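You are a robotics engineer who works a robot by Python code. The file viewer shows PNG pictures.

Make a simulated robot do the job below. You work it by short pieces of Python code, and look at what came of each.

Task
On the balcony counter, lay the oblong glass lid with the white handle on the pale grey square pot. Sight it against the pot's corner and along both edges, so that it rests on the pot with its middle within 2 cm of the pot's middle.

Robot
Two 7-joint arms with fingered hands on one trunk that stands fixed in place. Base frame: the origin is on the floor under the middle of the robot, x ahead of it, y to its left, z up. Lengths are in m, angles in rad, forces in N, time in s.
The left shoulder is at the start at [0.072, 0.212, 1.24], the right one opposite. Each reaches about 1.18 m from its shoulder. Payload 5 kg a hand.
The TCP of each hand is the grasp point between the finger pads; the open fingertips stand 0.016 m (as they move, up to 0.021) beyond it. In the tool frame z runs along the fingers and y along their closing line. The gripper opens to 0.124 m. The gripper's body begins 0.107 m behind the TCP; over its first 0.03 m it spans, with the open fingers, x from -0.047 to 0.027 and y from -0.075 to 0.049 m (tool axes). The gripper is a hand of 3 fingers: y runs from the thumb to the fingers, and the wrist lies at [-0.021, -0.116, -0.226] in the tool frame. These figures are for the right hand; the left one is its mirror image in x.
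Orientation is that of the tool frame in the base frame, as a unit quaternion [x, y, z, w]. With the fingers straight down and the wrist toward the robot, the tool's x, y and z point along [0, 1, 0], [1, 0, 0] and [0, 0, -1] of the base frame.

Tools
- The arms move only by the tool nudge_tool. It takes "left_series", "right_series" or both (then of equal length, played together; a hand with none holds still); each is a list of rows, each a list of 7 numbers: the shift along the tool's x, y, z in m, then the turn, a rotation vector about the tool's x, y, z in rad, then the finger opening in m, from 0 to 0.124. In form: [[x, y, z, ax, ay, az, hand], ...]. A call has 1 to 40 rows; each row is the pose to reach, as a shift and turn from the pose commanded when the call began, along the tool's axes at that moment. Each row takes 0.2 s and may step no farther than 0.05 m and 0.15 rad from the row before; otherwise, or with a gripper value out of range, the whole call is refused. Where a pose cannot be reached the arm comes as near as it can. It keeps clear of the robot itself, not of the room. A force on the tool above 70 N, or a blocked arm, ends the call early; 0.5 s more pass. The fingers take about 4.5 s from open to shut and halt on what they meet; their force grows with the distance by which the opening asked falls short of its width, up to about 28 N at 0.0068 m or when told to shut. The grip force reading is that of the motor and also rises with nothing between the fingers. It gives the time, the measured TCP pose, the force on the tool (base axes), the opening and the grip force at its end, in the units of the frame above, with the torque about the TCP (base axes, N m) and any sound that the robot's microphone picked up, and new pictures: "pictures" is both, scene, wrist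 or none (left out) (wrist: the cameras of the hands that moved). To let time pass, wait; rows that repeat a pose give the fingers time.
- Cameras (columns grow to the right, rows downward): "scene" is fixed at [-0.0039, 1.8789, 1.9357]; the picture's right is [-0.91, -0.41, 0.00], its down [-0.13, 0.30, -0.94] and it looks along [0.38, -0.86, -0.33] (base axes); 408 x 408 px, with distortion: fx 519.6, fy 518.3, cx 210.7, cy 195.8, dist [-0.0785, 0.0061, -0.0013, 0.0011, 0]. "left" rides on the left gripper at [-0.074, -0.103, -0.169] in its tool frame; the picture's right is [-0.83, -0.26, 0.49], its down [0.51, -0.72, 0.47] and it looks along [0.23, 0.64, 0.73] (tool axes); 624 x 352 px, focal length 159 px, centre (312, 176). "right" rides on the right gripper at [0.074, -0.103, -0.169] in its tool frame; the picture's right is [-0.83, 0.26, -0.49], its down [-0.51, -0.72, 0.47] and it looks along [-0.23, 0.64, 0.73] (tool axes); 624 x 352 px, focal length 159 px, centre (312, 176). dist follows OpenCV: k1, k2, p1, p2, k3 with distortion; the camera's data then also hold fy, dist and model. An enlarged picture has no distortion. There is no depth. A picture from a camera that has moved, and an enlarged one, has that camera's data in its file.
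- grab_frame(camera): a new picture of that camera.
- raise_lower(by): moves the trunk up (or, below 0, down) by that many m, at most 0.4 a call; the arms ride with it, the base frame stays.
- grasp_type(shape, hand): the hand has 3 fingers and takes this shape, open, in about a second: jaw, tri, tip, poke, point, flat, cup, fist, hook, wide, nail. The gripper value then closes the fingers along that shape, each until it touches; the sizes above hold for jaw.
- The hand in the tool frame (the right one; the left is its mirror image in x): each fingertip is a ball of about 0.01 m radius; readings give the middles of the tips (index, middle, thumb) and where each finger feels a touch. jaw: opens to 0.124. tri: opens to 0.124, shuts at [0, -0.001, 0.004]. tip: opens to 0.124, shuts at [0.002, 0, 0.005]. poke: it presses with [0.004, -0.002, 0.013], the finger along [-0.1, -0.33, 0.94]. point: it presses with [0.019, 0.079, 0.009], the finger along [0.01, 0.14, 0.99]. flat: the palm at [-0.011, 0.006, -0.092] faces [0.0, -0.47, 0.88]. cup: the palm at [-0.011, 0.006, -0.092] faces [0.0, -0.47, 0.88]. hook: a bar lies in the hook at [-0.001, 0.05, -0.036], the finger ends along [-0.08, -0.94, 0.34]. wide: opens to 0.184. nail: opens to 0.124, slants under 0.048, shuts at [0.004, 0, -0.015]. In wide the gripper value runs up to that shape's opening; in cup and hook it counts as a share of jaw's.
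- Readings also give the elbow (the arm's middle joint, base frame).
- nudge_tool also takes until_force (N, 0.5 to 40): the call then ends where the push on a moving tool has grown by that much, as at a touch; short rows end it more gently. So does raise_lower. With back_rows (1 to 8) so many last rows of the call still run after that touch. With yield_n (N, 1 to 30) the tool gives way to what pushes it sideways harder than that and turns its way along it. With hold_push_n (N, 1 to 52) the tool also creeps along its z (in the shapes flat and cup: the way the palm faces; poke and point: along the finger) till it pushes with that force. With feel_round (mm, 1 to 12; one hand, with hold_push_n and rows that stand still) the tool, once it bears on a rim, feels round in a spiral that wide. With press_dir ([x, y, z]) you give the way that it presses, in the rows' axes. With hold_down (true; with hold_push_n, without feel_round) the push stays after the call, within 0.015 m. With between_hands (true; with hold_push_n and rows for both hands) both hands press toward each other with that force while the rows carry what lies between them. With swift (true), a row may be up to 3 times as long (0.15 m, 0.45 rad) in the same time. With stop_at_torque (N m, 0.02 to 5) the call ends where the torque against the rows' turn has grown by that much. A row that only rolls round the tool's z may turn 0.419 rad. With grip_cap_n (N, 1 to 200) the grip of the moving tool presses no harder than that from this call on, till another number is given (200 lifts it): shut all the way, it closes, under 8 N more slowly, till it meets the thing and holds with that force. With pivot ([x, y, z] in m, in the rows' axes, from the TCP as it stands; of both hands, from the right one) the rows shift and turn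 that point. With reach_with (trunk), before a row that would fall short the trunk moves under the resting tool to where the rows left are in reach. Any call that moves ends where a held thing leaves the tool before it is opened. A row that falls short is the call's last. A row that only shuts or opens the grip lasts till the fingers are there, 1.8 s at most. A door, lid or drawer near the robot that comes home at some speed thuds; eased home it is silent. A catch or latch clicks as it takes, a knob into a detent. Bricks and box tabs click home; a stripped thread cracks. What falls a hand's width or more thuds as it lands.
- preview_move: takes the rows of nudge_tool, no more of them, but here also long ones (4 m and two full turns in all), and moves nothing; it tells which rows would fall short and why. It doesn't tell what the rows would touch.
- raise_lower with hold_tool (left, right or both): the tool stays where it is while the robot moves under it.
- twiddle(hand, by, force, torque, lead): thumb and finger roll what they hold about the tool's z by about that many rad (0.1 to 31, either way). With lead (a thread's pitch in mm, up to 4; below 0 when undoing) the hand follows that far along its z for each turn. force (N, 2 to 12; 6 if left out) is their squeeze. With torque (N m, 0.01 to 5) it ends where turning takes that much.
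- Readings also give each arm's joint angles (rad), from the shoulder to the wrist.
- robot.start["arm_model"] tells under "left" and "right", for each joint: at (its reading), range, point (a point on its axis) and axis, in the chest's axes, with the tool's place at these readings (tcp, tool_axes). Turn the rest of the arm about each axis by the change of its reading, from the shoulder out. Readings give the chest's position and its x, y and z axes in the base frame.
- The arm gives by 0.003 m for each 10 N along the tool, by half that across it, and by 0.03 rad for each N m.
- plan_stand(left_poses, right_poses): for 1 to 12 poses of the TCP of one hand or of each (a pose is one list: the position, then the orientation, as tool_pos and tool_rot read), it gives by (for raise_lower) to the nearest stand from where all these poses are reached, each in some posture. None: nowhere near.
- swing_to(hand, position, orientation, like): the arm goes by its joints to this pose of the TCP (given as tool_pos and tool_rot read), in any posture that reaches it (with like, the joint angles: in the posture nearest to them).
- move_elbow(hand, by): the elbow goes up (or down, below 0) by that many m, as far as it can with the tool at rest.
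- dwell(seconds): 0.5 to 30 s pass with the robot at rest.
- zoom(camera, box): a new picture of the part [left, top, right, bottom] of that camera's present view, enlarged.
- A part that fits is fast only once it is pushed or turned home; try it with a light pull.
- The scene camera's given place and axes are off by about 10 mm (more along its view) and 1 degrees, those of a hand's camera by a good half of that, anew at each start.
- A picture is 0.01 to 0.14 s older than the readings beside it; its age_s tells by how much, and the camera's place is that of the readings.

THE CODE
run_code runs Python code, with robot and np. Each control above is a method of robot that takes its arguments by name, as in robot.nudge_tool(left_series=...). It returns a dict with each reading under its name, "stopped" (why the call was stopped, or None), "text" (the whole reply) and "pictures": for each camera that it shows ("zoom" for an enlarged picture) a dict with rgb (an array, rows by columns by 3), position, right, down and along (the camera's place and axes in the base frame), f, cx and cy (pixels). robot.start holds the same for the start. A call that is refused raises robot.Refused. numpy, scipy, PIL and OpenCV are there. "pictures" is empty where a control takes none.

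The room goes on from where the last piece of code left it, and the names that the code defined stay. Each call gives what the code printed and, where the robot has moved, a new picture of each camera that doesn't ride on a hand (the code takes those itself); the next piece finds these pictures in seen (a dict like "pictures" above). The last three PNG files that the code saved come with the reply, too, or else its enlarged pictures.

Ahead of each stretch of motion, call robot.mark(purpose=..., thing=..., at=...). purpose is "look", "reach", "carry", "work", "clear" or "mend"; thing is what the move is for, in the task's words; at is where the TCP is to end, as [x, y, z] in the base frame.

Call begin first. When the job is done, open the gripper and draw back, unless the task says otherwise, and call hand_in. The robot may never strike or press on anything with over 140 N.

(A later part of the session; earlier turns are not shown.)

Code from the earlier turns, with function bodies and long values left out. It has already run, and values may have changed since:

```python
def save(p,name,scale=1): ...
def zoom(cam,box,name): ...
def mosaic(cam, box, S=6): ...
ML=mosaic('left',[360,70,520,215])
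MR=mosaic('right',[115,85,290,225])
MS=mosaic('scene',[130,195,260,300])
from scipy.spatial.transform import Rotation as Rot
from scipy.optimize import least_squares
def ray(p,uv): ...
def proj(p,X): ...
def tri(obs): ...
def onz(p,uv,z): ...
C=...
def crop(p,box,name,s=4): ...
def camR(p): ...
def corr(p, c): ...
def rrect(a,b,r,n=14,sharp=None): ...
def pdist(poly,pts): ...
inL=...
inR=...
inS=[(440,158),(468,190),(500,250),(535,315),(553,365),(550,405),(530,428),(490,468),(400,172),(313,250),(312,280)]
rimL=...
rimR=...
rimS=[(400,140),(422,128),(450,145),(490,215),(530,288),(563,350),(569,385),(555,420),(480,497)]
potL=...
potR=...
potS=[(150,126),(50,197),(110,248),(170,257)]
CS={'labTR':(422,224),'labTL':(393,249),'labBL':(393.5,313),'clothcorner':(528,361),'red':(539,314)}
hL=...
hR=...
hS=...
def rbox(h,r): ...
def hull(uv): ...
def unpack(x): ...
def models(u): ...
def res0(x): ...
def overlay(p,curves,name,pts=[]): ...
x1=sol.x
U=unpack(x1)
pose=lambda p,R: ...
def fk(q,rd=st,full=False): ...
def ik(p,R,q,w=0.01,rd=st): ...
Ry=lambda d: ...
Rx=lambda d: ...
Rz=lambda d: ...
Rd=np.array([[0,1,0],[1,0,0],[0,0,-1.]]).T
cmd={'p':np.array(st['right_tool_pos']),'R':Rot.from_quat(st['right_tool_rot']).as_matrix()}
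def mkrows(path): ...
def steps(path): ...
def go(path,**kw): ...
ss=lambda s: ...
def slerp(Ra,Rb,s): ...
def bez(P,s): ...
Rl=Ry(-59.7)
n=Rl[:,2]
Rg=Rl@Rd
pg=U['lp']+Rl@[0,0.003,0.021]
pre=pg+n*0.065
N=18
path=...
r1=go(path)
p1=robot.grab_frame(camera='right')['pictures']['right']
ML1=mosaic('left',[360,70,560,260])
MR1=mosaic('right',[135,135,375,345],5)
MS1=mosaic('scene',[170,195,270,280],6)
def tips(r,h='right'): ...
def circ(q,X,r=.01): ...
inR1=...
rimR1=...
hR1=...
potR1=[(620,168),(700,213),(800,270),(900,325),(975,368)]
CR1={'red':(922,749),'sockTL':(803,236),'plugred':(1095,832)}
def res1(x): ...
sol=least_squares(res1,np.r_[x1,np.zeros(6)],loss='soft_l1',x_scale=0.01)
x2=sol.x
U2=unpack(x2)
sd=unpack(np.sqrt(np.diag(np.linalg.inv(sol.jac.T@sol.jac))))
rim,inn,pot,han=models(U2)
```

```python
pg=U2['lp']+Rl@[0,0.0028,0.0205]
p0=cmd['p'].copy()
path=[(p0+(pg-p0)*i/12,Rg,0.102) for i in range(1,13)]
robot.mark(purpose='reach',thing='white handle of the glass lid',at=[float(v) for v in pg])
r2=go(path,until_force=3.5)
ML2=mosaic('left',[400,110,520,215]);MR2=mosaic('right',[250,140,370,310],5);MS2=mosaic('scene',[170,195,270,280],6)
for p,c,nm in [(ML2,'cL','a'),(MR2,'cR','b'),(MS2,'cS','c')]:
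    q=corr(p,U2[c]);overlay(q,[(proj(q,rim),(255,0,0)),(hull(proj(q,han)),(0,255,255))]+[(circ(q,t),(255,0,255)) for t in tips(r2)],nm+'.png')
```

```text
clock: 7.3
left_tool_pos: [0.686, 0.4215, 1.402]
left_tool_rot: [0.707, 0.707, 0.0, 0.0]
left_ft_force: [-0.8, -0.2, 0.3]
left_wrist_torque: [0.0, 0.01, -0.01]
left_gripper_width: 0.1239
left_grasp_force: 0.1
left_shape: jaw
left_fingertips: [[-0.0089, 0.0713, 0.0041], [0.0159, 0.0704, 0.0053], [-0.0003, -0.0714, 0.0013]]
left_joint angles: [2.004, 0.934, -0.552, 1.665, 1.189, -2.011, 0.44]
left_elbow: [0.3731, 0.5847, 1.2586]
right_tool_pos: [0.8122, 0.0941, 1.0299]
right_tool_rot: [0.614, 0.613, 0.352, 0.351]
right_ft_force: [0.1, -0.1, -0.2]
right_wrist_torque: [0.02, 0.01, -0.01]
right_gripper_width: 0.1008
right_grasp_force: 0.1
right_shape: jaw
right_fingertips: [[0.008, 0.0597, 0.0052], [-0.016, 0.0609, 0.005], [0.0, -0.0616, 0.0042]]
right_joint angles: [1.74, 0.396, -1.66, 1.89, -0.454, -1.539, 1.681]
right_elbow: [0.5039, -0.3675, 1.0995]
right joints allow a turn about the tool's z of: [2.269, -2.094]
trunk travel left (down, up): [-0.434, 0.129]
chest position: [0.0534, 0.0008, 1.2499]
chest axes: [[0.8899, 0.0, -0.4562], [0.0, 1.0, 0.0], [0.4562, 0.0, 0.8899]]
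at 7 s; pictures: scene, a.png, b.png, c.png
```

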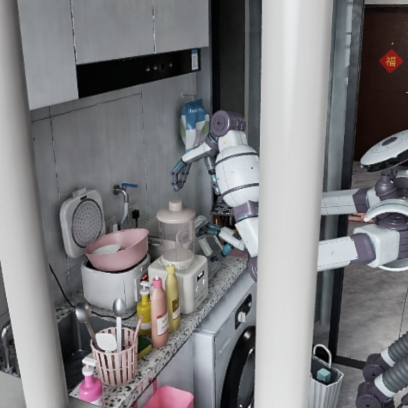

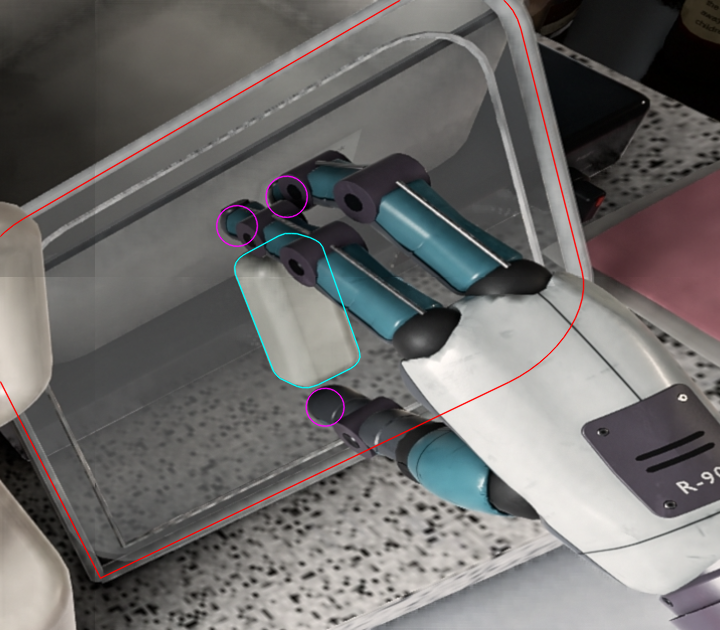

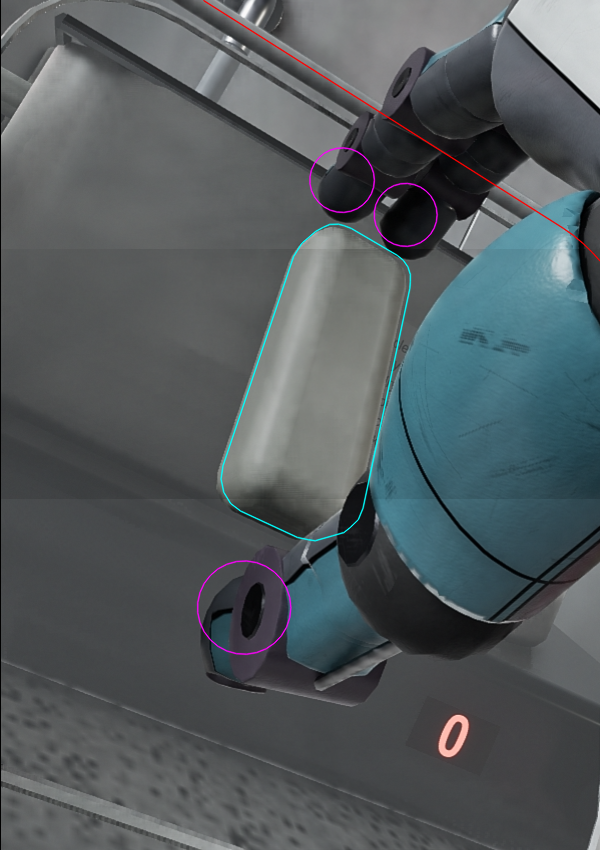

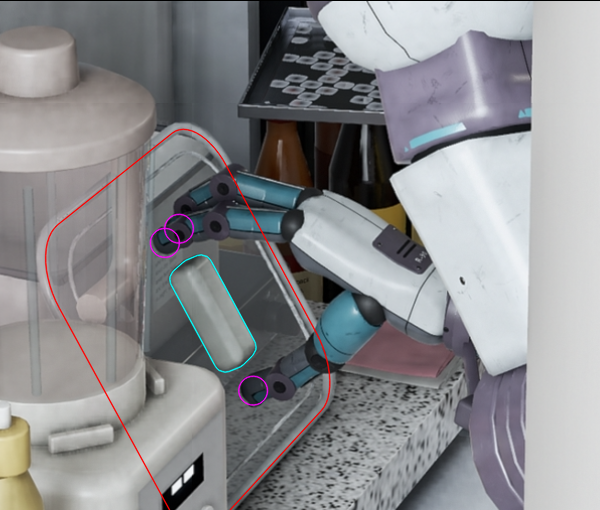

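```python
G=0.066
r3=go([(pg,Rg,G)]*2)
def look3(r,boxes,U_=None,extra=None):
    out=[]
    for cam,box,S,c,nm in zip(['left','right','scene'],boxes,[6,4,6],['cL','cR','cS'],'abc'):
        p=mosaic(cam,box,S);out.append(p)
        q=corr(p,U2[c]);rim_,inn_,pot_,han_=models(U_ or U2)
        overlay(q,[(proj(q,rim_),(255,0,0)),(proj(q,inn_),(0,255,0)),(proj(q,pot_),(255,255,0)),(hull(proj(q,han_)),(0,255,255))]+[(circ(q,t),(255,0,255)) for t in tips(r)],nm+'.png')
    return out
V3=look3(r3,[[360,70,520,215],[150,100,400,350],[170,195,270,280]])
```

```text
clock: 8.6
left_tool_pos: [0.6857, 0.4216, 1.4021]
left_tool_rot: [0.707, 0.707, 0.0, 0.0]
left_ft_force: [-0.9, 0.1, -0.5]
left_mean force: [0.08, 0.11, -0.19]
left_wrist_torque: [0.0, 0.04, -0.02]
left_gripper_width: 0.1239
left_grasp_force: 0.0
left_shape: jaw
left_fingertips: [[-0.0089, 0.0713, 0.0041], [0.0159, 0.0704, 0.0053], [-0.0003, -0.0714, 0.0013]]
left_joint angles: [2.004, 0.934, -0.552, 1.665, 1.189, -2.011, 0.44]
left_elbow: [0.3731, 0.5847, 1.2586]
right_tool_pos: [0.8124, 0.094, 1.0294]
right_tool_rot: [0.615, 0.611, 0.352, 0.353]
right_ft_force: [0.8, -0.3, 0.9]
right_mean force: [0.5, 0.01, 0.69]
right_wrist_torque: [-0.02, 0.01, 0.01]
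right_gripper_width: 0.0739
right_grasp_force: 27.7
right_shape: jaw
right_fingertips: [[0.0097, 0.0469, 0.0052], [-0.0157, 0.0468, 0.0058], [-0.0001, -0.0464, 0.0038]]
right_touch: [[0.0093, 0.0397, 0.0049], [-0.0141, 0.0405, 0.0045], [0.0004, -0.0396, 0.0036]]
right_joint angles: [1.74, 0.396, -1.66, 1.89, -0.454, -1.539, 1.681]
right_elbow: [0.5039, -0.3675, 1.0995]
right joints allow a turn about the tool's z of: [2.269, -2.094]
trunk travel left (down, up): [-0.434, 0.129]
chest position: [0.0531, 0.0007, 1.2499]
chest axes: [[0.89, 0.0, -0.456], [0.0, 1.0, 0.0], [0.456, 0.0, 0.89]]
at 9 s; pictures: scene, a.png, b.png, c.png
```

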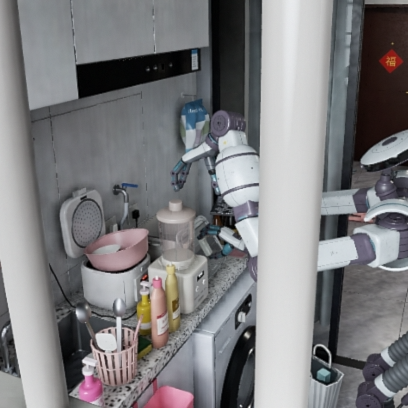

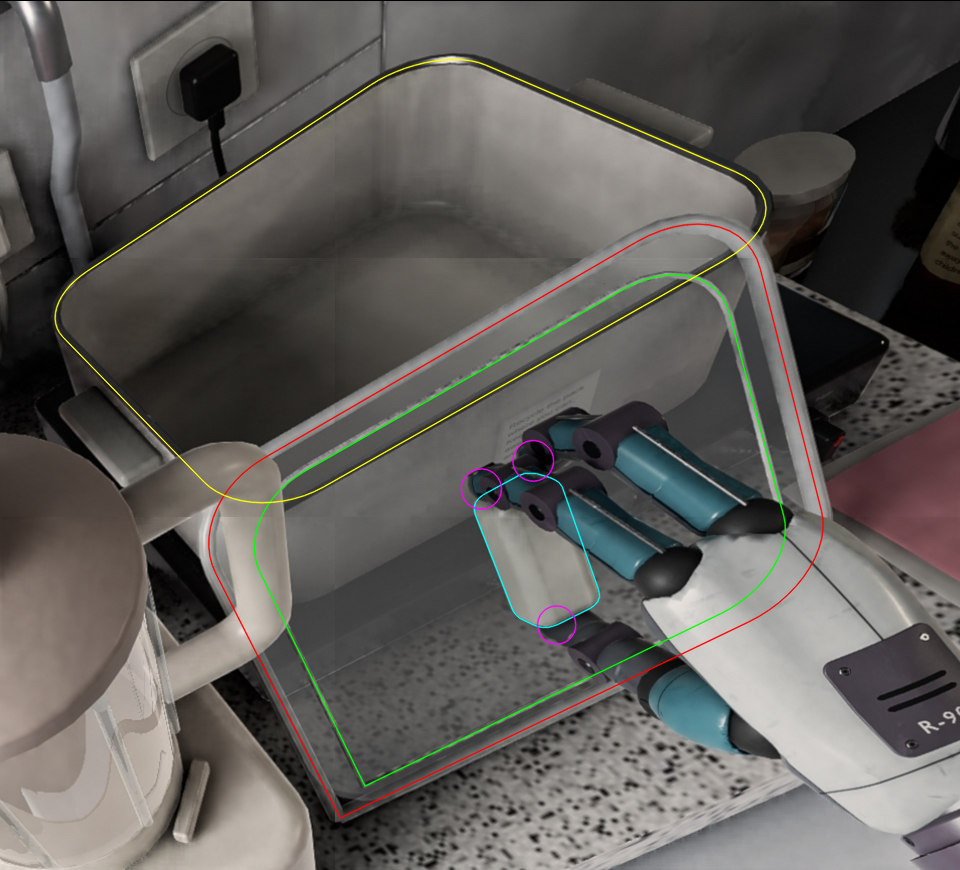

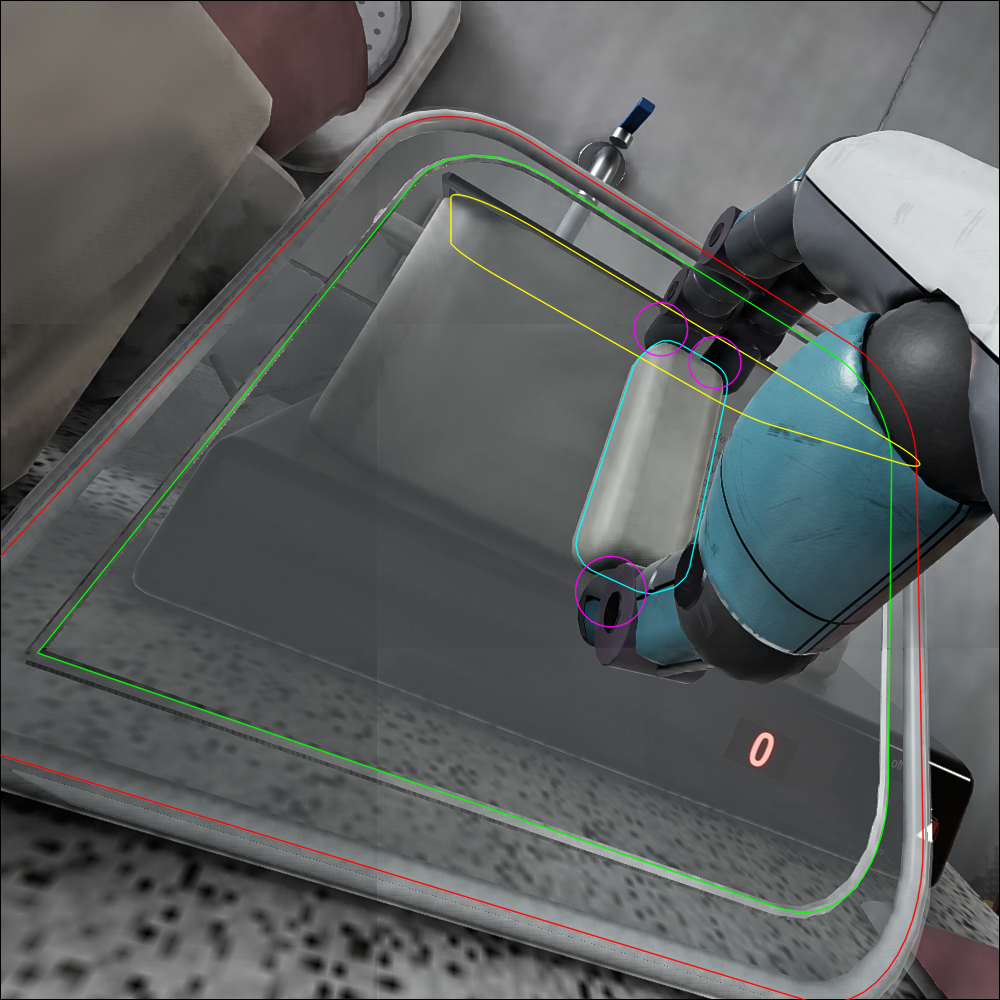

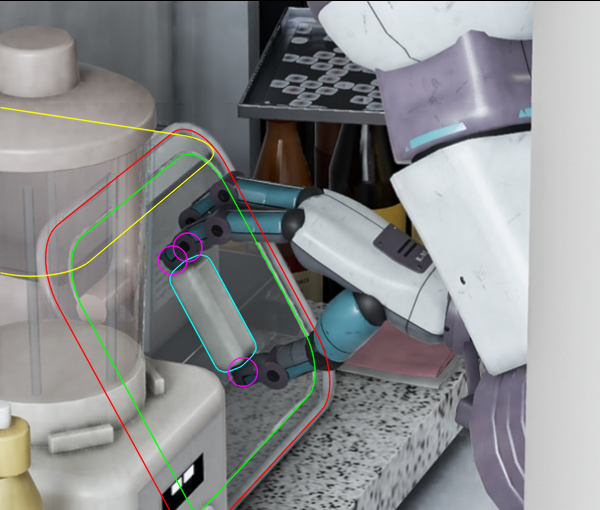

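```python
off=Rl.T@(pg-U2['lp'])   # TCP in lid frame
c0=U2['lp'].copy(); cH=U2['pp']+[0,0,0.034]
ctrl=[c0,c0+[-0.018,-0.025,0.045],[0.825,0.015,1.125],[0.90,0.04,1.165],[0.985,0.06,1.15],cH]
N=26
def lidpose(s):
    return bez(ctrl,s),Ry(-59.7*(1-ss((s-0.15)/0.70)))
from scipy.spatial import cKDTree
def dens(poly,step=.004):
    return np.vstack([np.linspace(a,b,max(2,int(np.linalg.norm(b-a)/step))) for a,b in zip(poly[:-1],poly[1:])])
gx,gy=np.meshgrid(np.linspace(-.12,.12,61),np.linspace(-.14,.14,71))
plate=np.c_[gx.ravel(),gy.ravel(),0*gx.ravel()]
potpts=dens(models(U2)[2])
bh=dens(np.array([[.807,.29,1.115],[.807,.235,1.122],[.803,.236,1.25],[.805,.29,1.255]]))
tap=dens(np.array([[1.108,.126,1.27],[1.16,.126,1.25],[1.17,.126,1.1]]))
path=[]
for i in range(1,N+1):
    c,R=lidpose(ss(i/N));Pw=plate@R.T+c;t=cKDTree(Pw)
    path.append((c+R@off,R@Rd,G))
    print(i,c,round(np.degrees(np.arccos(R[2,2])),1),'pot %.3f blender %.3f tap %.3f zmin %.3f ymax %.3f'%(t.query(potpts)[0].min()-.007,t.query(bh)[0].min()-.021,t.query(tap)[0].min()-.015,Pw[:,2].min(),Pw[:,1].max()))
print(steps(path))
print(robot.preview_move(right_series=mkrows(path+[(path[-1][0]-[0,0,.035],Rd,G)]))['text'])
q=np.array(r3['right_joint angles'])
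for p,R,g in path[1::4]:
    q,e1,e2=ik(p,R,q);pts=fk(q,full=True)[2];print(p,q,round(e1,4),'elbow',pts[3],'wrist',pts[5],'cam',p+R@[.074,-.103,-.169])
```

```text
1 [0.8297 0.09   1.0187] 59.7 pot 0.001 blender 0.051 tap 0.248 zmin 0.915 ymax 0.230
2 [0.8287 0.0884 1.0216] 59.7 pot 0.003 blender 0.049 tap 0.247 zmin 0.918 ymax 0.228
3 [0.8272 0.0856 1.0263] 59.7 pot 0.007 blender 0.045 tap 0.246 zmin 0.923 ymax 0.226
4 [0.8257 0.0818 1.0327] 59.7 pot 0.011 blender 0.042 tap 0.244 zmin 0.929 ymax 0.222
5 [0.8245 0.0769 1.0408] 59.7 pot 0.016 blender 0.038 tap 0.241 zmin 0.937 ymax 0.217
6 [0.8242 0.0712 1.0504] 59.7 pot 0.022 blender 0.035 tap 0.237 zmin 0.947 ymax 0.211
7 [0.8252 0.065  1.0612] 59.4 pot 0.026 blender 0.034 tap 0.231 zmin 0.958 ymax 0.205
8 [0.8281 0.0587 1.0729] 57.8 pot 0.028 blender 0.036 tap 0.221 zmin 0.971 ymax 0.199
9 [0.8331 0.0529 1.0851] 54.6 pot 0.029 blender 0.039 tap 0.208 zmin 0.987 ymax 0.193
10 [0.8405 0.048  1.0972] 49.9 pot 0.030 blender 0.042 tap 0.192 zmin 1.005 ymax 0.188
11 [0.8504 0.0444 1.1088] 44.0 pot 0.030 blender 0.043 tap 0.173 zmin 1.025 ymax 0.184
12 [0.8627 0.0422 1.1192] 37.1 pot 0.030 blender 0.043 tap 0.154 zmin 1.047 ymax 0.182
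13 [0.8769 0.0415 1.1281] 29.8 pot 0.032 blender 0.040 tap 0.136 zmin 1.068 ymax 0.182
14 [0.8925 0.0423 1.135 ] 22.6 pot 0.035 blender 0.036 tap 0.122 zmin 1.089 ymax 0.182
15 [0.9089 0.0441 1.1398] 15.7 pot 0.039 blender 0.031 tap 0.114 zmin 1.107 ymax 0.184
16 [0.9253 0.0467 1.1424] 9.8 pot 0.043 blender 0.027 tap 0.107 zmin 1.122 ymax 0.187
17 [0.9408 0.0496 1.143 ] 5.1 pot 0.047 blender 0.027 tap 0.091 zmin 1.132 ymax 0.190
18 [0.9549 0.0526 1.1417] 1.9 pot 0.049 blender 0.030 tap 0.077 zmin 1.138 ymax 0.193
19 [0.967  0.0552 1.1389] 0.3 pot 0.049 blender 0.036 tap 0.065 zmin 1.138 ymax 0.195
20 [0.9767 0.0574 1.1352] 0.0 pot 0.045 blender 0.042 tap 0.056 zmin 1.135 ymax 0.197
21 [0.9841 0.059  1.1309] 0.0 pot 0.041 blender 0.047 tap 0.049 zmin 1.131 ymax 0.199
22 [0.9892 0.0601 1.1267] 0.0 pot 0.037 blender 0.050 tap 0.044 zmin 1.127 ymax 0.200
23 [0.9924 0.0608 1.1228] 0.0 pot 0.033 blender 0.053 tap 0.041 zmin 1.123 ymax 0.201
24 [0.9942 0.0611 1.1197] 0.0 pot 0.030 blender 0.054 tap 0.039 zmin 1.120 ymax 0.201
25 [0.9951 0.0612 1.1177] 0.0 pot 0.028 blender 0.055 tap 0.039 zmin 1.118 ymax 0.201
26 [0.9953 0.0613 1.117 ] 0.0 pot 0.027 blender 0.055 tap 0.038 zmin 1.117 ymax 0.201
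(np.float64(0.019733236055633707), 0.12740009639813563)
every row is in reach
right fingertips at the last pose, as now bent (base frame): [[1.042, 0.073, 1.099], [1.042, 0.048, 1.099], [0.948, 0.064, 1.099]]
[0.811  0.0912 1.0319] [ 1.7428  0.4004 -1.6596  1.8961 -0.4516 -1.5379  1.6777] 0.0 elbow [ 0.504  -0.3663  1.1024] wrist [0.5579 0.0698 1.0457] cam [0.6131 0.1652 1.0283]
[0.8065 0.074  1.0607] [ 1.7732  0.4425 -1.6377  1.9539 -0.4159 -1.5403  1.6503] 0.0 elbow [ 0.5016 -0.3852  1.1182] wrist [0.5534 0.0526 1.0745] cam [0.6086 0.148  1.057 ]
[0.8248 0.0508 1.1104] [ 1.8614  0.492  -1.5266  1.9776 -0.1079 -1.4817  1.5411] 0.0 elbow [ 0.5025 -0.4071  1.1622] wrist [0.5778 0.0294 1.1671] cam [0.6292 0.1248 1.1406]
[0.8847 0.0451 1.154 ] [ 1.9679  0.4127 -1.3079  1.679   0.5511 -1.4271  1.2008] 0.0 elbow [ 0.5225 -0.3729  1.2152] wrist [0.6913 0.0237 1.3177] cam [0.7247 0.1191 1.2705]
[0.9542 0.0554 1.1622] [ 2.0293  0.2036 -1.1979  1.1485  0.8749 -1.4592  0.8536] 0.0 elbow [ 0.5463 -0.2767  1.2464] wrist [0.8308 0.034  1.3835] cam [0.8455 0.1294 1.3276]
[0.9892 0.0629 1.1472] [ 2.0397  0.1181 -1.1978  0.9445  0.8927 -1.3989  0.7619] 0.0 elbow [ 0.55   -0.2359  1.2513] wrist [0.8734 0.0416 1.3726] cam [0.8862 0.1369 1.3162]
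[0.9953 0.0641 1.1375] [ 2.0328  0.1071 -1.2015  0.9178  0.8886 -1.3794  0.7532] 0.0 elbow [ 0.5503 -0.2306  1.2479] wrist [0.8795 0.0427 1.3629] cam [0.8923 0.1381 1.3065]
at 9 s; pictures: scene
```

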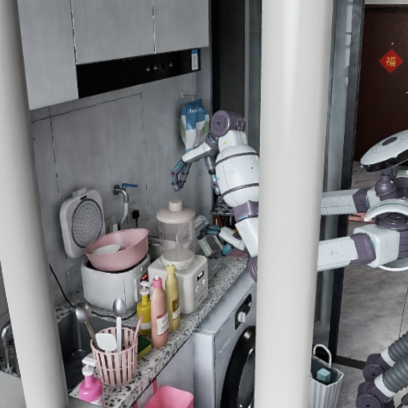

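```python
ctrl=[c0,c0+[-0.018,-0.025,0.045],[0.825,0.012,1.125],[0.90,0.028,1.165],[0.985,0.058,1.15],cH]
N=30
path=[]
for i in range(1,N+1):
    c,R=lidpose(ss(i/N));path.append((c+R@off,R@Rd,G))
print(steps(path))
robot.mark(purpose='carry',thing='glass lid onto the pale grey square pot',at=[float(v) for v in U2['pp']+[0,0,0.008]+off])
r4=go(path)
U4=dict(U2);U4['lp']=cH;U4['lr']=np.zeros(3)
V4=look3(r4,[[350,45,510,190],[150,100,400,350],[110,170,250,275]])
```

```text
(np.float64(0.017095285140019872), 0.11071727133493549)
clock: 15.7
left_tool_pos: [0.6866, 0.4214, 1.4017]
left_tool_rot: [0.707, 0.707, 0.0, 0.0]
left_ft_force: [0.7, 0.4, 0.2]
left_wrist_torque: [0.01, 0.01, -0.01]
left_gripper_width: 0.1239
left_grasp_force: 0.0
left_shape: jaw
left_fingertips: [[-0.0089, 0.0713, 0.0041], [0.0159, 0.0704, 0.0053], [-0.0003, -0.0714, 0.0013]]
left_joint angles: [2.005, 0.934, -0.552, 1.663, 1.187, -2.012, 0.44]
left_elbow: [0.3769, 0.5834, 1.2578]
right_tool_pos: [0.9961, 0.0636, 1.1382]
right_tool_rot: [0.706, 0.708, 0.0, 0.001]
right_ft_force: [0.2, -0.2, -5.7]
right_wrist_torque: [-0.04, 0.01, 0.02]
right_gripper_width: 0.0692
right_grasp_force: 13.5
right_shape: jaw
right_fingertips: [[0.0083, 0.0485, 0.0051], [-0.0149, 0.0399, 0.0036], [-0.0001, -0.0464, 0.0038]]
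right_touch: [[0.008, 0.0412, 0.0036], [-0.006, 0.0413, 0.003], [-0.0001, -0.0381, 0.0038]]
right_joint angles: [2.068, 0.124, -1.281, 0.929, 0.958, -1.351, 0.778]
right_elbow: [0.5507, -0.2382, 1.2599]
right joints allow a turn about the tool's z of: [0.873, -1.047]
trunk travel left (down, up): [-0.434, 0.129]
chest position: [0.0548, 0.0, 1.2486]
chest axes: [[0.8893, 0.0, -0.4574], [0.0, 1.0, 0.0], [0.4574, 0.0, 0.8893]]
at 16 s; pictures: scene, a.png, b.png, c.png
```

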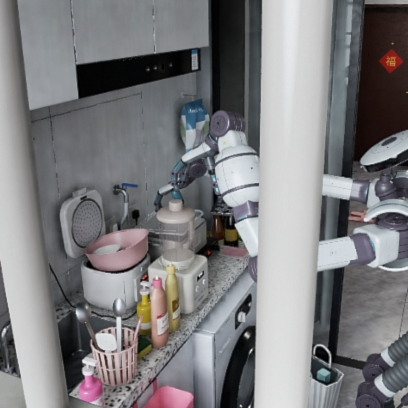

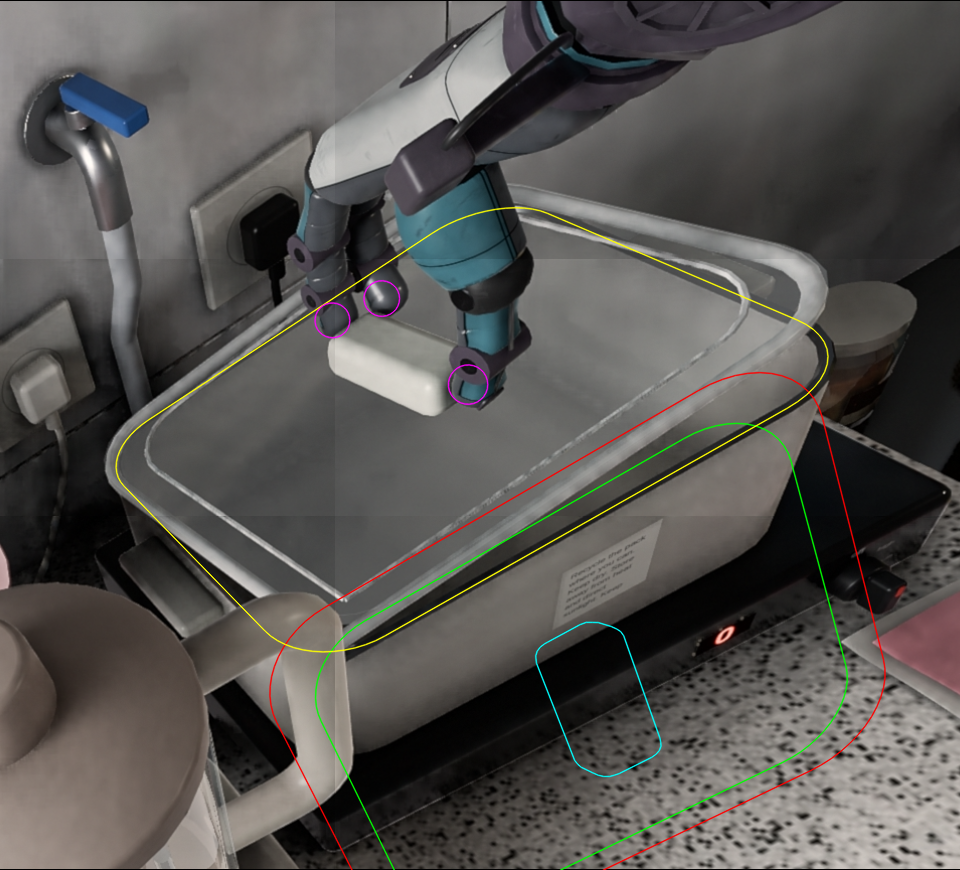

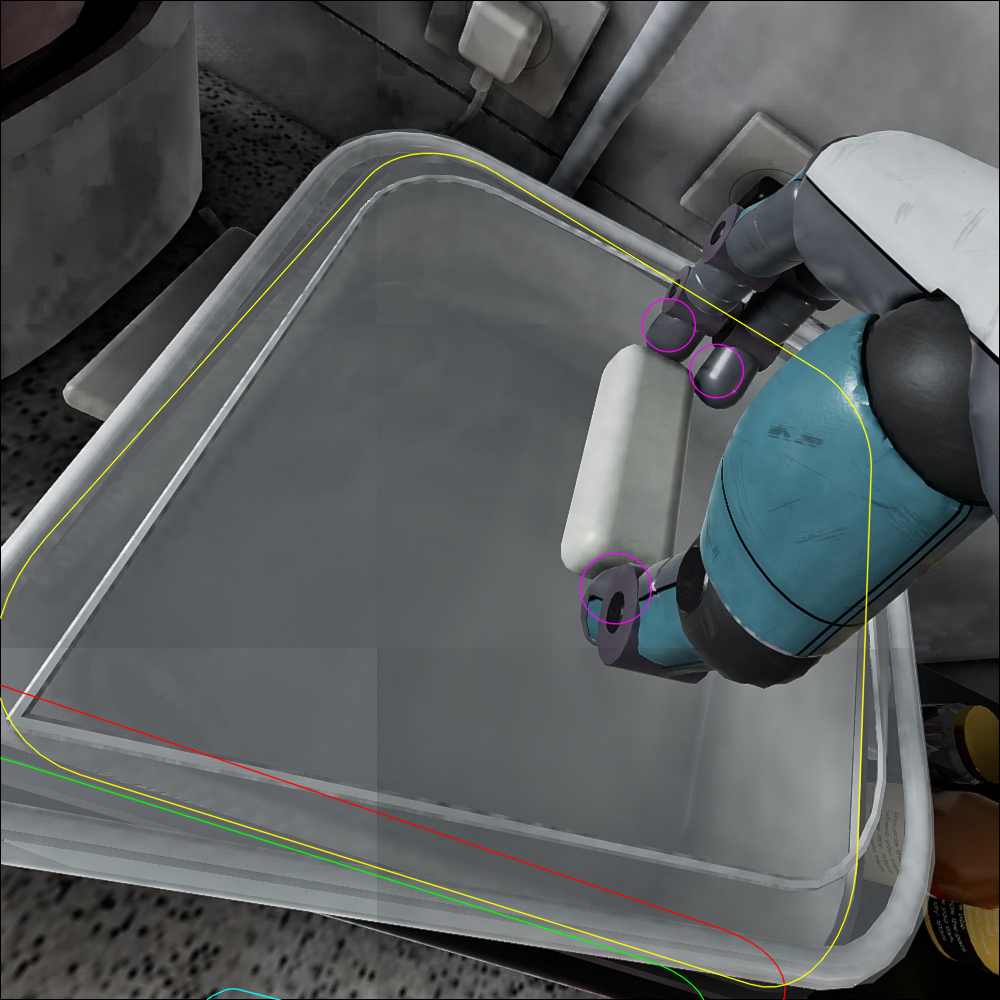

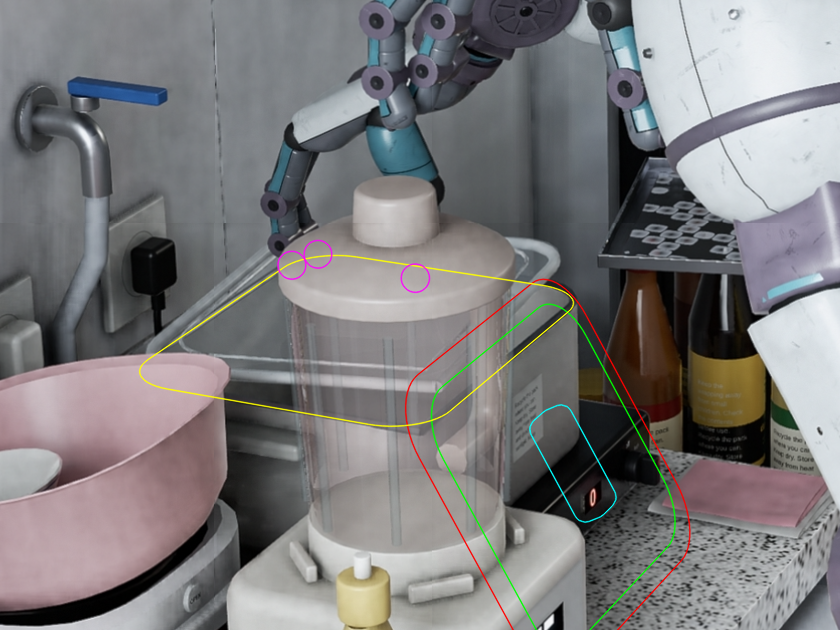

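```python
o4=[dict(inn=[(347,600),(250,535),(160,473),(148,455),(158,425),(185,403),(530,222),(620,243),(700,263),(735,280),(744,305),(728,337),(650,393),(550,460),(450,528)],
 rim=[(260,590),(190,540),(125,488),(112,462),(130,420),(200,365),(280,310),(530,194),(650,222),(770,250),(808,272),(812,305),(780,347),(700,402),(550,503),(400,608)],
 han=[(329,350),(335,372),(380,393),(425,414),(440,412),(380,317),(440,339)]),
 dict(inn=[(12,718),(100,590),(200,445),(300,300),(370,203),(410,181),(450,179),(500,190),(600,243),(876,650),(879,780),(868,845),(835,880),(790,883),(600,843),(400,801),(200,759)],
 han=[(640,345),(618,352),(603,372),(582,460),(561,550),(567,568),(690,375),(682,460),(673,555)]),
 dict(rim=[(550,255),(520,243),(170,328),(250,268),(400,385),(300,372)])]
def fitlid(V,obs,p0,cs=('cL','cR','cS')):
    cams=[corr(p,U2[c]) for p,c in zip(V,cs)]
    def f(x):
        u=dict(U2);u['lp']=x[:3];u['lr']=x[3:6]
        rim,inn,pot,han=models(u);r=[]
        for q,o in zip(cams,obs):
            if 'inn' in o:r.append(pdist(proj(q,inn),o['inn'])/2)
            if 'rim' in o:r.append(pdist(proj(q,rim),o['rim'])/3)
            if 'han' in o:r.append(pdist(hull(proj(q,han)),o['han'])/2)
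        return np.concatenate(r)
    s=least_squares(f,np.r_[p0,0,0,0],loss='soft_l1',x_scale=.01)
    u=dict(U2);u['lp']=s.x[:3];u['lr']=s.x[3:]
    print('lid',s.x[:3],np.degrees(s.x[3:]),'rms',np.sqrt(np.mean(s.fun**2)));return u
def show(V,u,cs=('cL','cR','cS')):
    for p,c,nm in zip(V,cs,'abc'):
        q=corr(p,U2[c]);rim_,inn_,pot_,han_=models(u)
        overlay(q,[(proj(q,rim_),(255,0,0)),(proj(q,inn_),(0,255,0)),(proj(q,pot_),(255,255,0)),(hull(proj(q,han_)),(0,255,255))],nm+'.png')
fitlid(V4,[o4[0],{},{}],cH);fitlid(V4,[{},o4[1],{}],cH)
U4=fitlid(V4,o4,cH);show(V4,U4)
```

```text
lid [0.9945 0.0656 1.1081] [-1.0095  2.9099  5.5857] rms 0.8864714740526418
lid [0.9923 0.0659 1.1086] [-0.8158  3.6583  5.3464] rms 0.8591227337345347
lid [0.9925 0.066  1.109 ] [-0.8107  3.5192  5.4186] rms 1.0512740131545142
at 16 s; pictures: a.png, b.png, c.png
```

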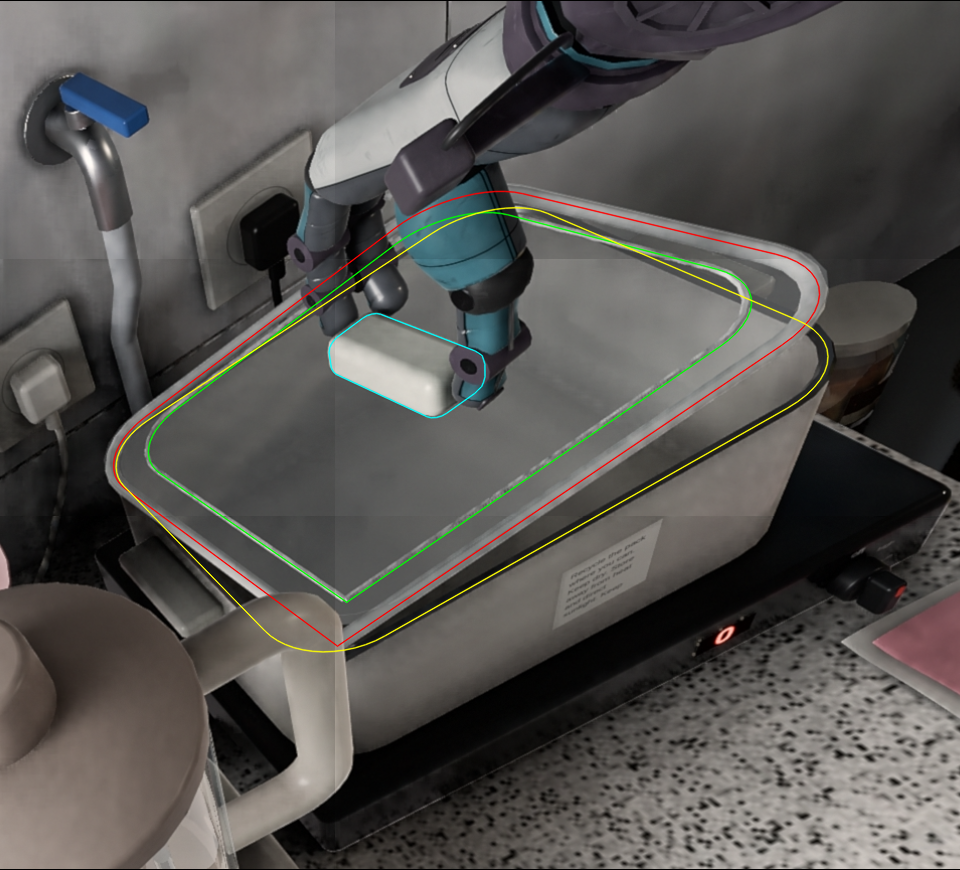

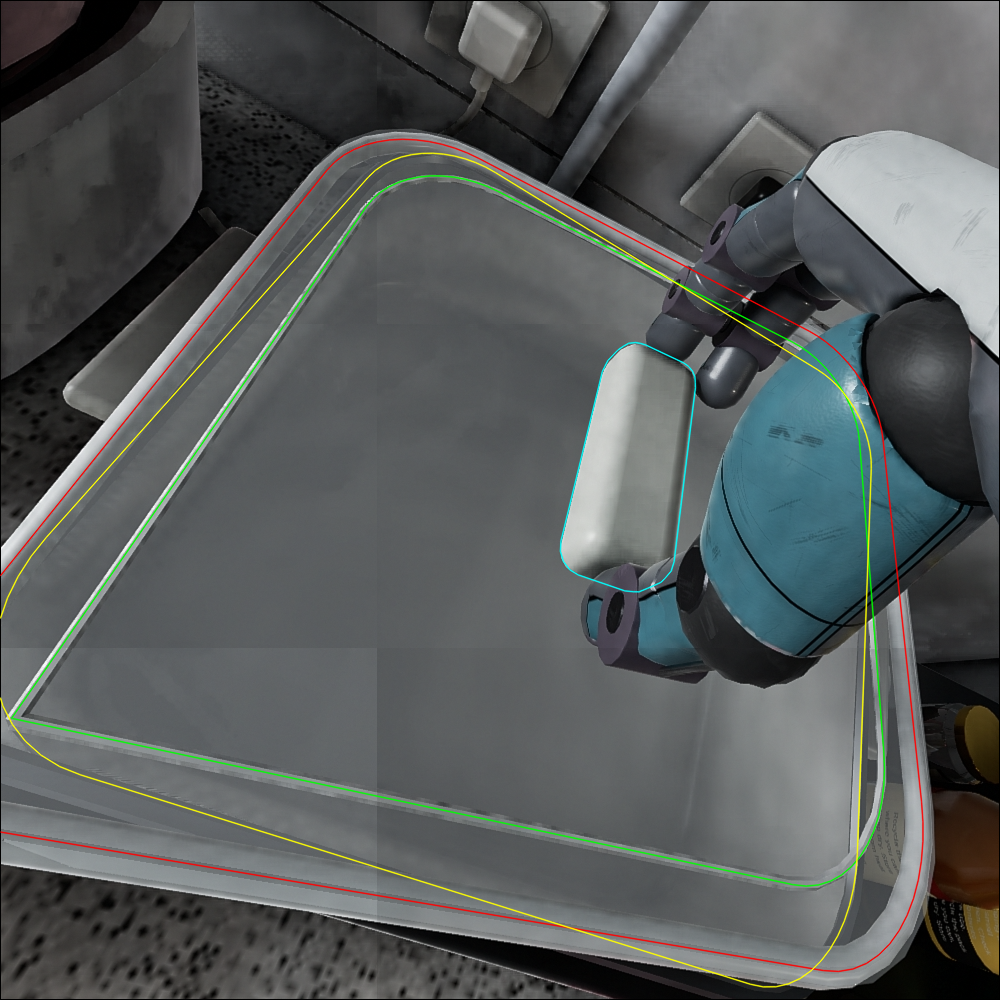

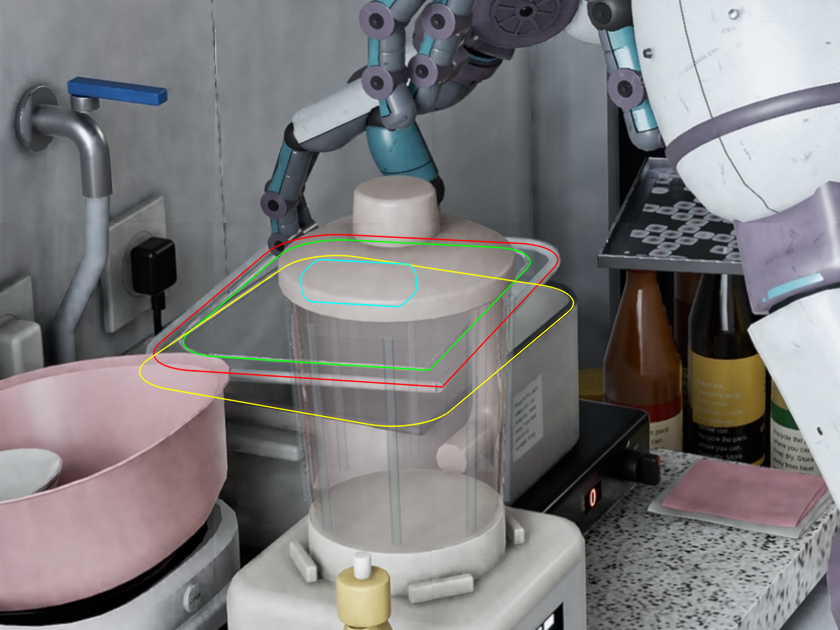

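```python
cN=U4['lp'].copy();RN=Rot.from_rotvec(U4['lr']).as_matrix()
dR=Rz(0.25)@RN.T
pN,RtN=cmd['p'].copy(),cmd['R'].copy()
cT=U2['pp']+[0,0,0.002]
N=9;path=[]
for i in range(1,N+1):
    a=ss(i/5);Ri=slerp(np.eye(3),dR,a)
    c=np.r_[cN[:2]+(cT-cN)[:2]*a,cN[2]+(cT-cN)[2]*i/N]
    path.append((c+Ri@(pN-cN),Ri@RtN,G))
print(steps(path),path[-1][0])
robot.mark(purpose='carry',thing='glass lid onto the pale grey square pot',at=[float(v) for v in path[-1][0]])
r5=go(path,until_force=4)
U5=dict(U2);U5['lp']=U2['pp']+[0,0,0.007];U5['lr']=np.array([0,0,.005])
V5=look3(r5,[[350,45,510,190],[130,100,400,350],[110,170,250,275]],U5)
```

```text
(np.float64(0.003095320029859373), 0.032574219474866675) [0.9961 0.0587 1.1135]
clock: 18.3
left_tool_pos: [0.6863, 0.4214, 1.4018]
left_tool_rot: [0.707, 0.707, 0.0, 0.0]
left_ft_force: [0.1, -0.5, -0.4]
left_wrist_torque: [-0.04, 0.02, -0.01]
left_gripper_width: 0.1239
left_grasp_force: 0.0
left_shape: jaw
left_fingertips: [[-0.0089, 0.0713, 0.0041], [0.0159, 0.0704, 0.0053], [-0.0003, -0.0714, 0.0013]]
left_joint angles: [2.004, 0.934, -0.552, 1.665, 1.187, -2.011, 0.44]
left_elbow: [0.3743, 0.5837, 1.2569]
right_tool_pos: [0.9958, 0.0588, 1.1168]
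right_tool_rot: [0.739, 0.673, 0.028, 0.016]
right_ft_force: [-0.8, -0.2, -4.2]
right_wrist_torque: [-0.04, -0.03, 0.01]
right_gripper_width: 0.069
right_grasp_force: 13.5
right_shape: jaw
right_fingertips: [[0.0083, 0.0485, 0.0051], [-0.0149, 0.0399, 0.0036], [0.001, -0.0466, 0.0039]]
right_touch: [[0.0077, 0.0409, 0.0046], [-0.0064, 0.0411, 0.0027], [0.0017, -0.0389, 0.0044]]
right_joint angles: [2.039, 0.161, -1.312, 1.019, 0.874, -1.342, 0.944]
right_elbow: [0.5532, -0.2556, 1.2435]
right joints allow a turn about the tool's z of: [1.047, -1.396]
trunk travel left (down, up): [-0.434, 0.129]
chest position: [0.0542, 0.0013, 1.2484]
chest axes: [[0.8899, 0.0, -0.4562], [0.0, 1.0, 0.0], [0.4562, 0.0, 0.8899]]
stopped in row 9 (right hand): the force on the tool changed by as much as was asked; the commanded pose now lies on the row's line, as far along as the tool got
at 18 s; pictures: scene, a.png, b.png, c.png
```

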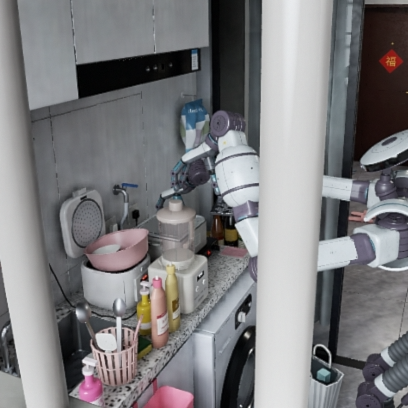

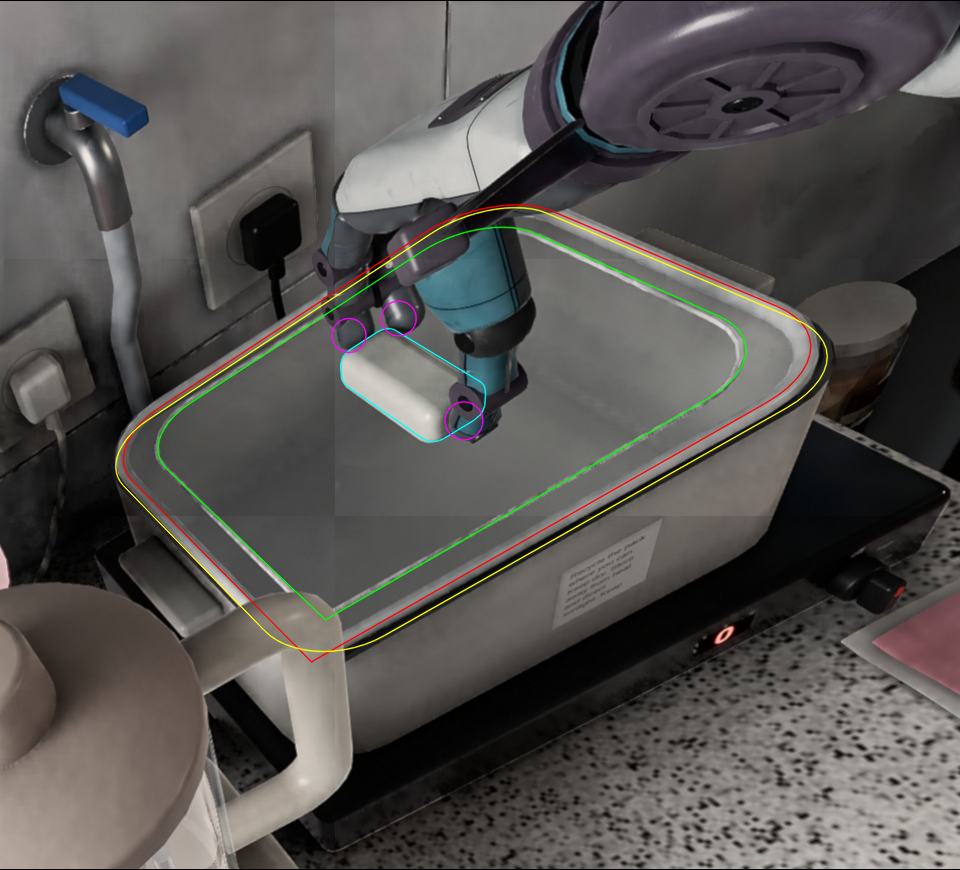

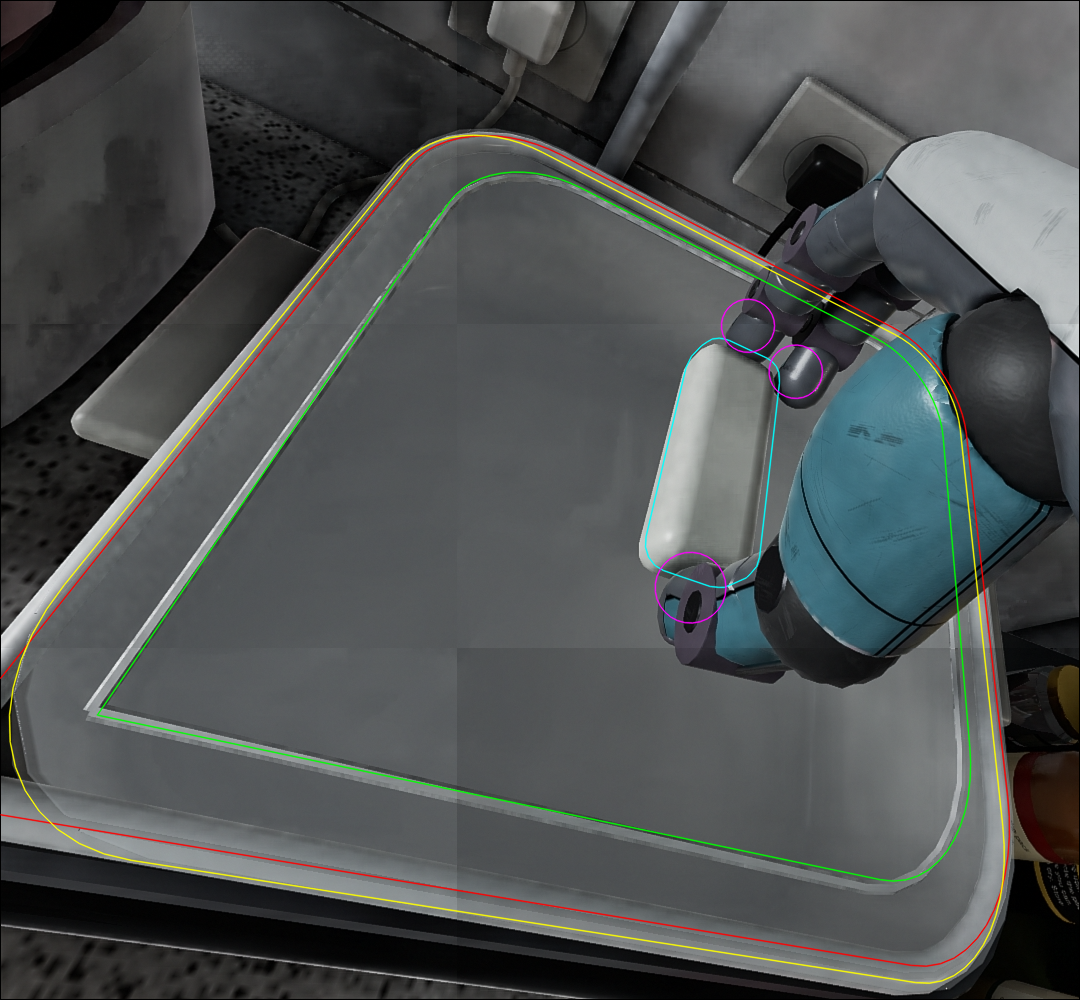

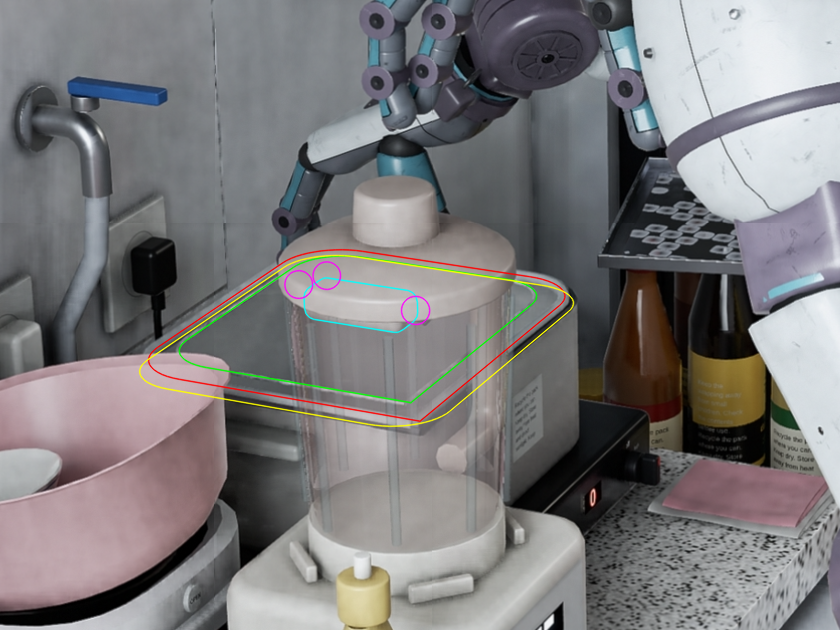

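```python
pE=np.array([0.85,-0.05,1.29])
robot.mark(purpose='clear',thing='glass lid',at=[float(v) for v in pE])
p5=cmd['p']-[0,0,0.0012];R5=cmd['R'].copy()
r6=go([(p5,R5,G),(p5,R5,0.102)])
V6=look3(r6,[[350,45,510,190],[130,100,400,350],[110,170,250,275]],U5)
N=12
pathE=[(bez([p5,p5+[0,0,0.08],pE+[0.06,0.05,-0.03],pE],ss(i/N)),slerp(R5,Rd,ss((i-2)/(N-2))),0.102 if i<4 else 0.124) for i in range(1,N+1)]
print(steps(pathE),robot.preview_move(right_series=mkrows(pathE))['text'])
```

```text
clock: 20.7
left_tool_pos: [0.6859, 0.4211, 1.4032]
left_tool_rot: [0.707, 0.707, 0.0, 0.0]
left_ft_force: [-0.4, 0.3, -0.4]
left_wrist_torque: [-0.01, -0.05, -0.01]
left_gripper_width: 0.1239
left_grasp_force: 0.1
left_shape: jaw
left_fingertips: [[-0.0089, 0.0713, 0.0041], [0.0159, 0.0704, 0.0053], [-0.0003, -0.0714, 0.0013]]
left_joint angles: [2.004, 0.934, -0.552, 1.665, 1.187, -2.011, 0.44]
left_elbow: [0.3743, 0.5837, 1.2569]
right_tool_pos: [0.9951, 0.0581, 1.115]
right_tool_rot: [0.739, 0.674, 0.028, 0.015]
right_ft_force: [-0.1, 0.2, -0.4]
right_wrist_torque: [-0.03, 0.01, 0.0]
right_gripper_width: 0.1018
right_grasp_force: 0.1
right_shape: jaw
right_fingertips: [[0.009, 0.06, 0.0054], [-0.0164, 0.0604, 0.0031], [0.0003, -0.0617, 0.0047]]
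right_joint angles: [2.033, 0.162, -1.312, 1.021, 0.873, -1.34, 0.946]
right_elbow: [0.5476, -0.2552, 1.2446]
right joints allow a turn about the tool's z of: [1.047, -1.396]
trunk travel left (down, up): [-0.434, 0.129]
chest position: [0.0538, 0.0013, 1.2484]
chest axes: [[0.89, 0.0, -0.4559], [0.0, 1.0, 0.0], [0.4559, 0.0, 0.89]]
(np.float64(0.03507595934640342), 0.016799577882618648) every row is in reach
right fingertips at the last pose, as now bent (base frame): [[0.911, -0.041, 1.285], [0.911, -0.066, 1.286], [0.788, -0.05, 1.286]]
at 21 s; pictures: scene, a.png, b.png, c.png
```

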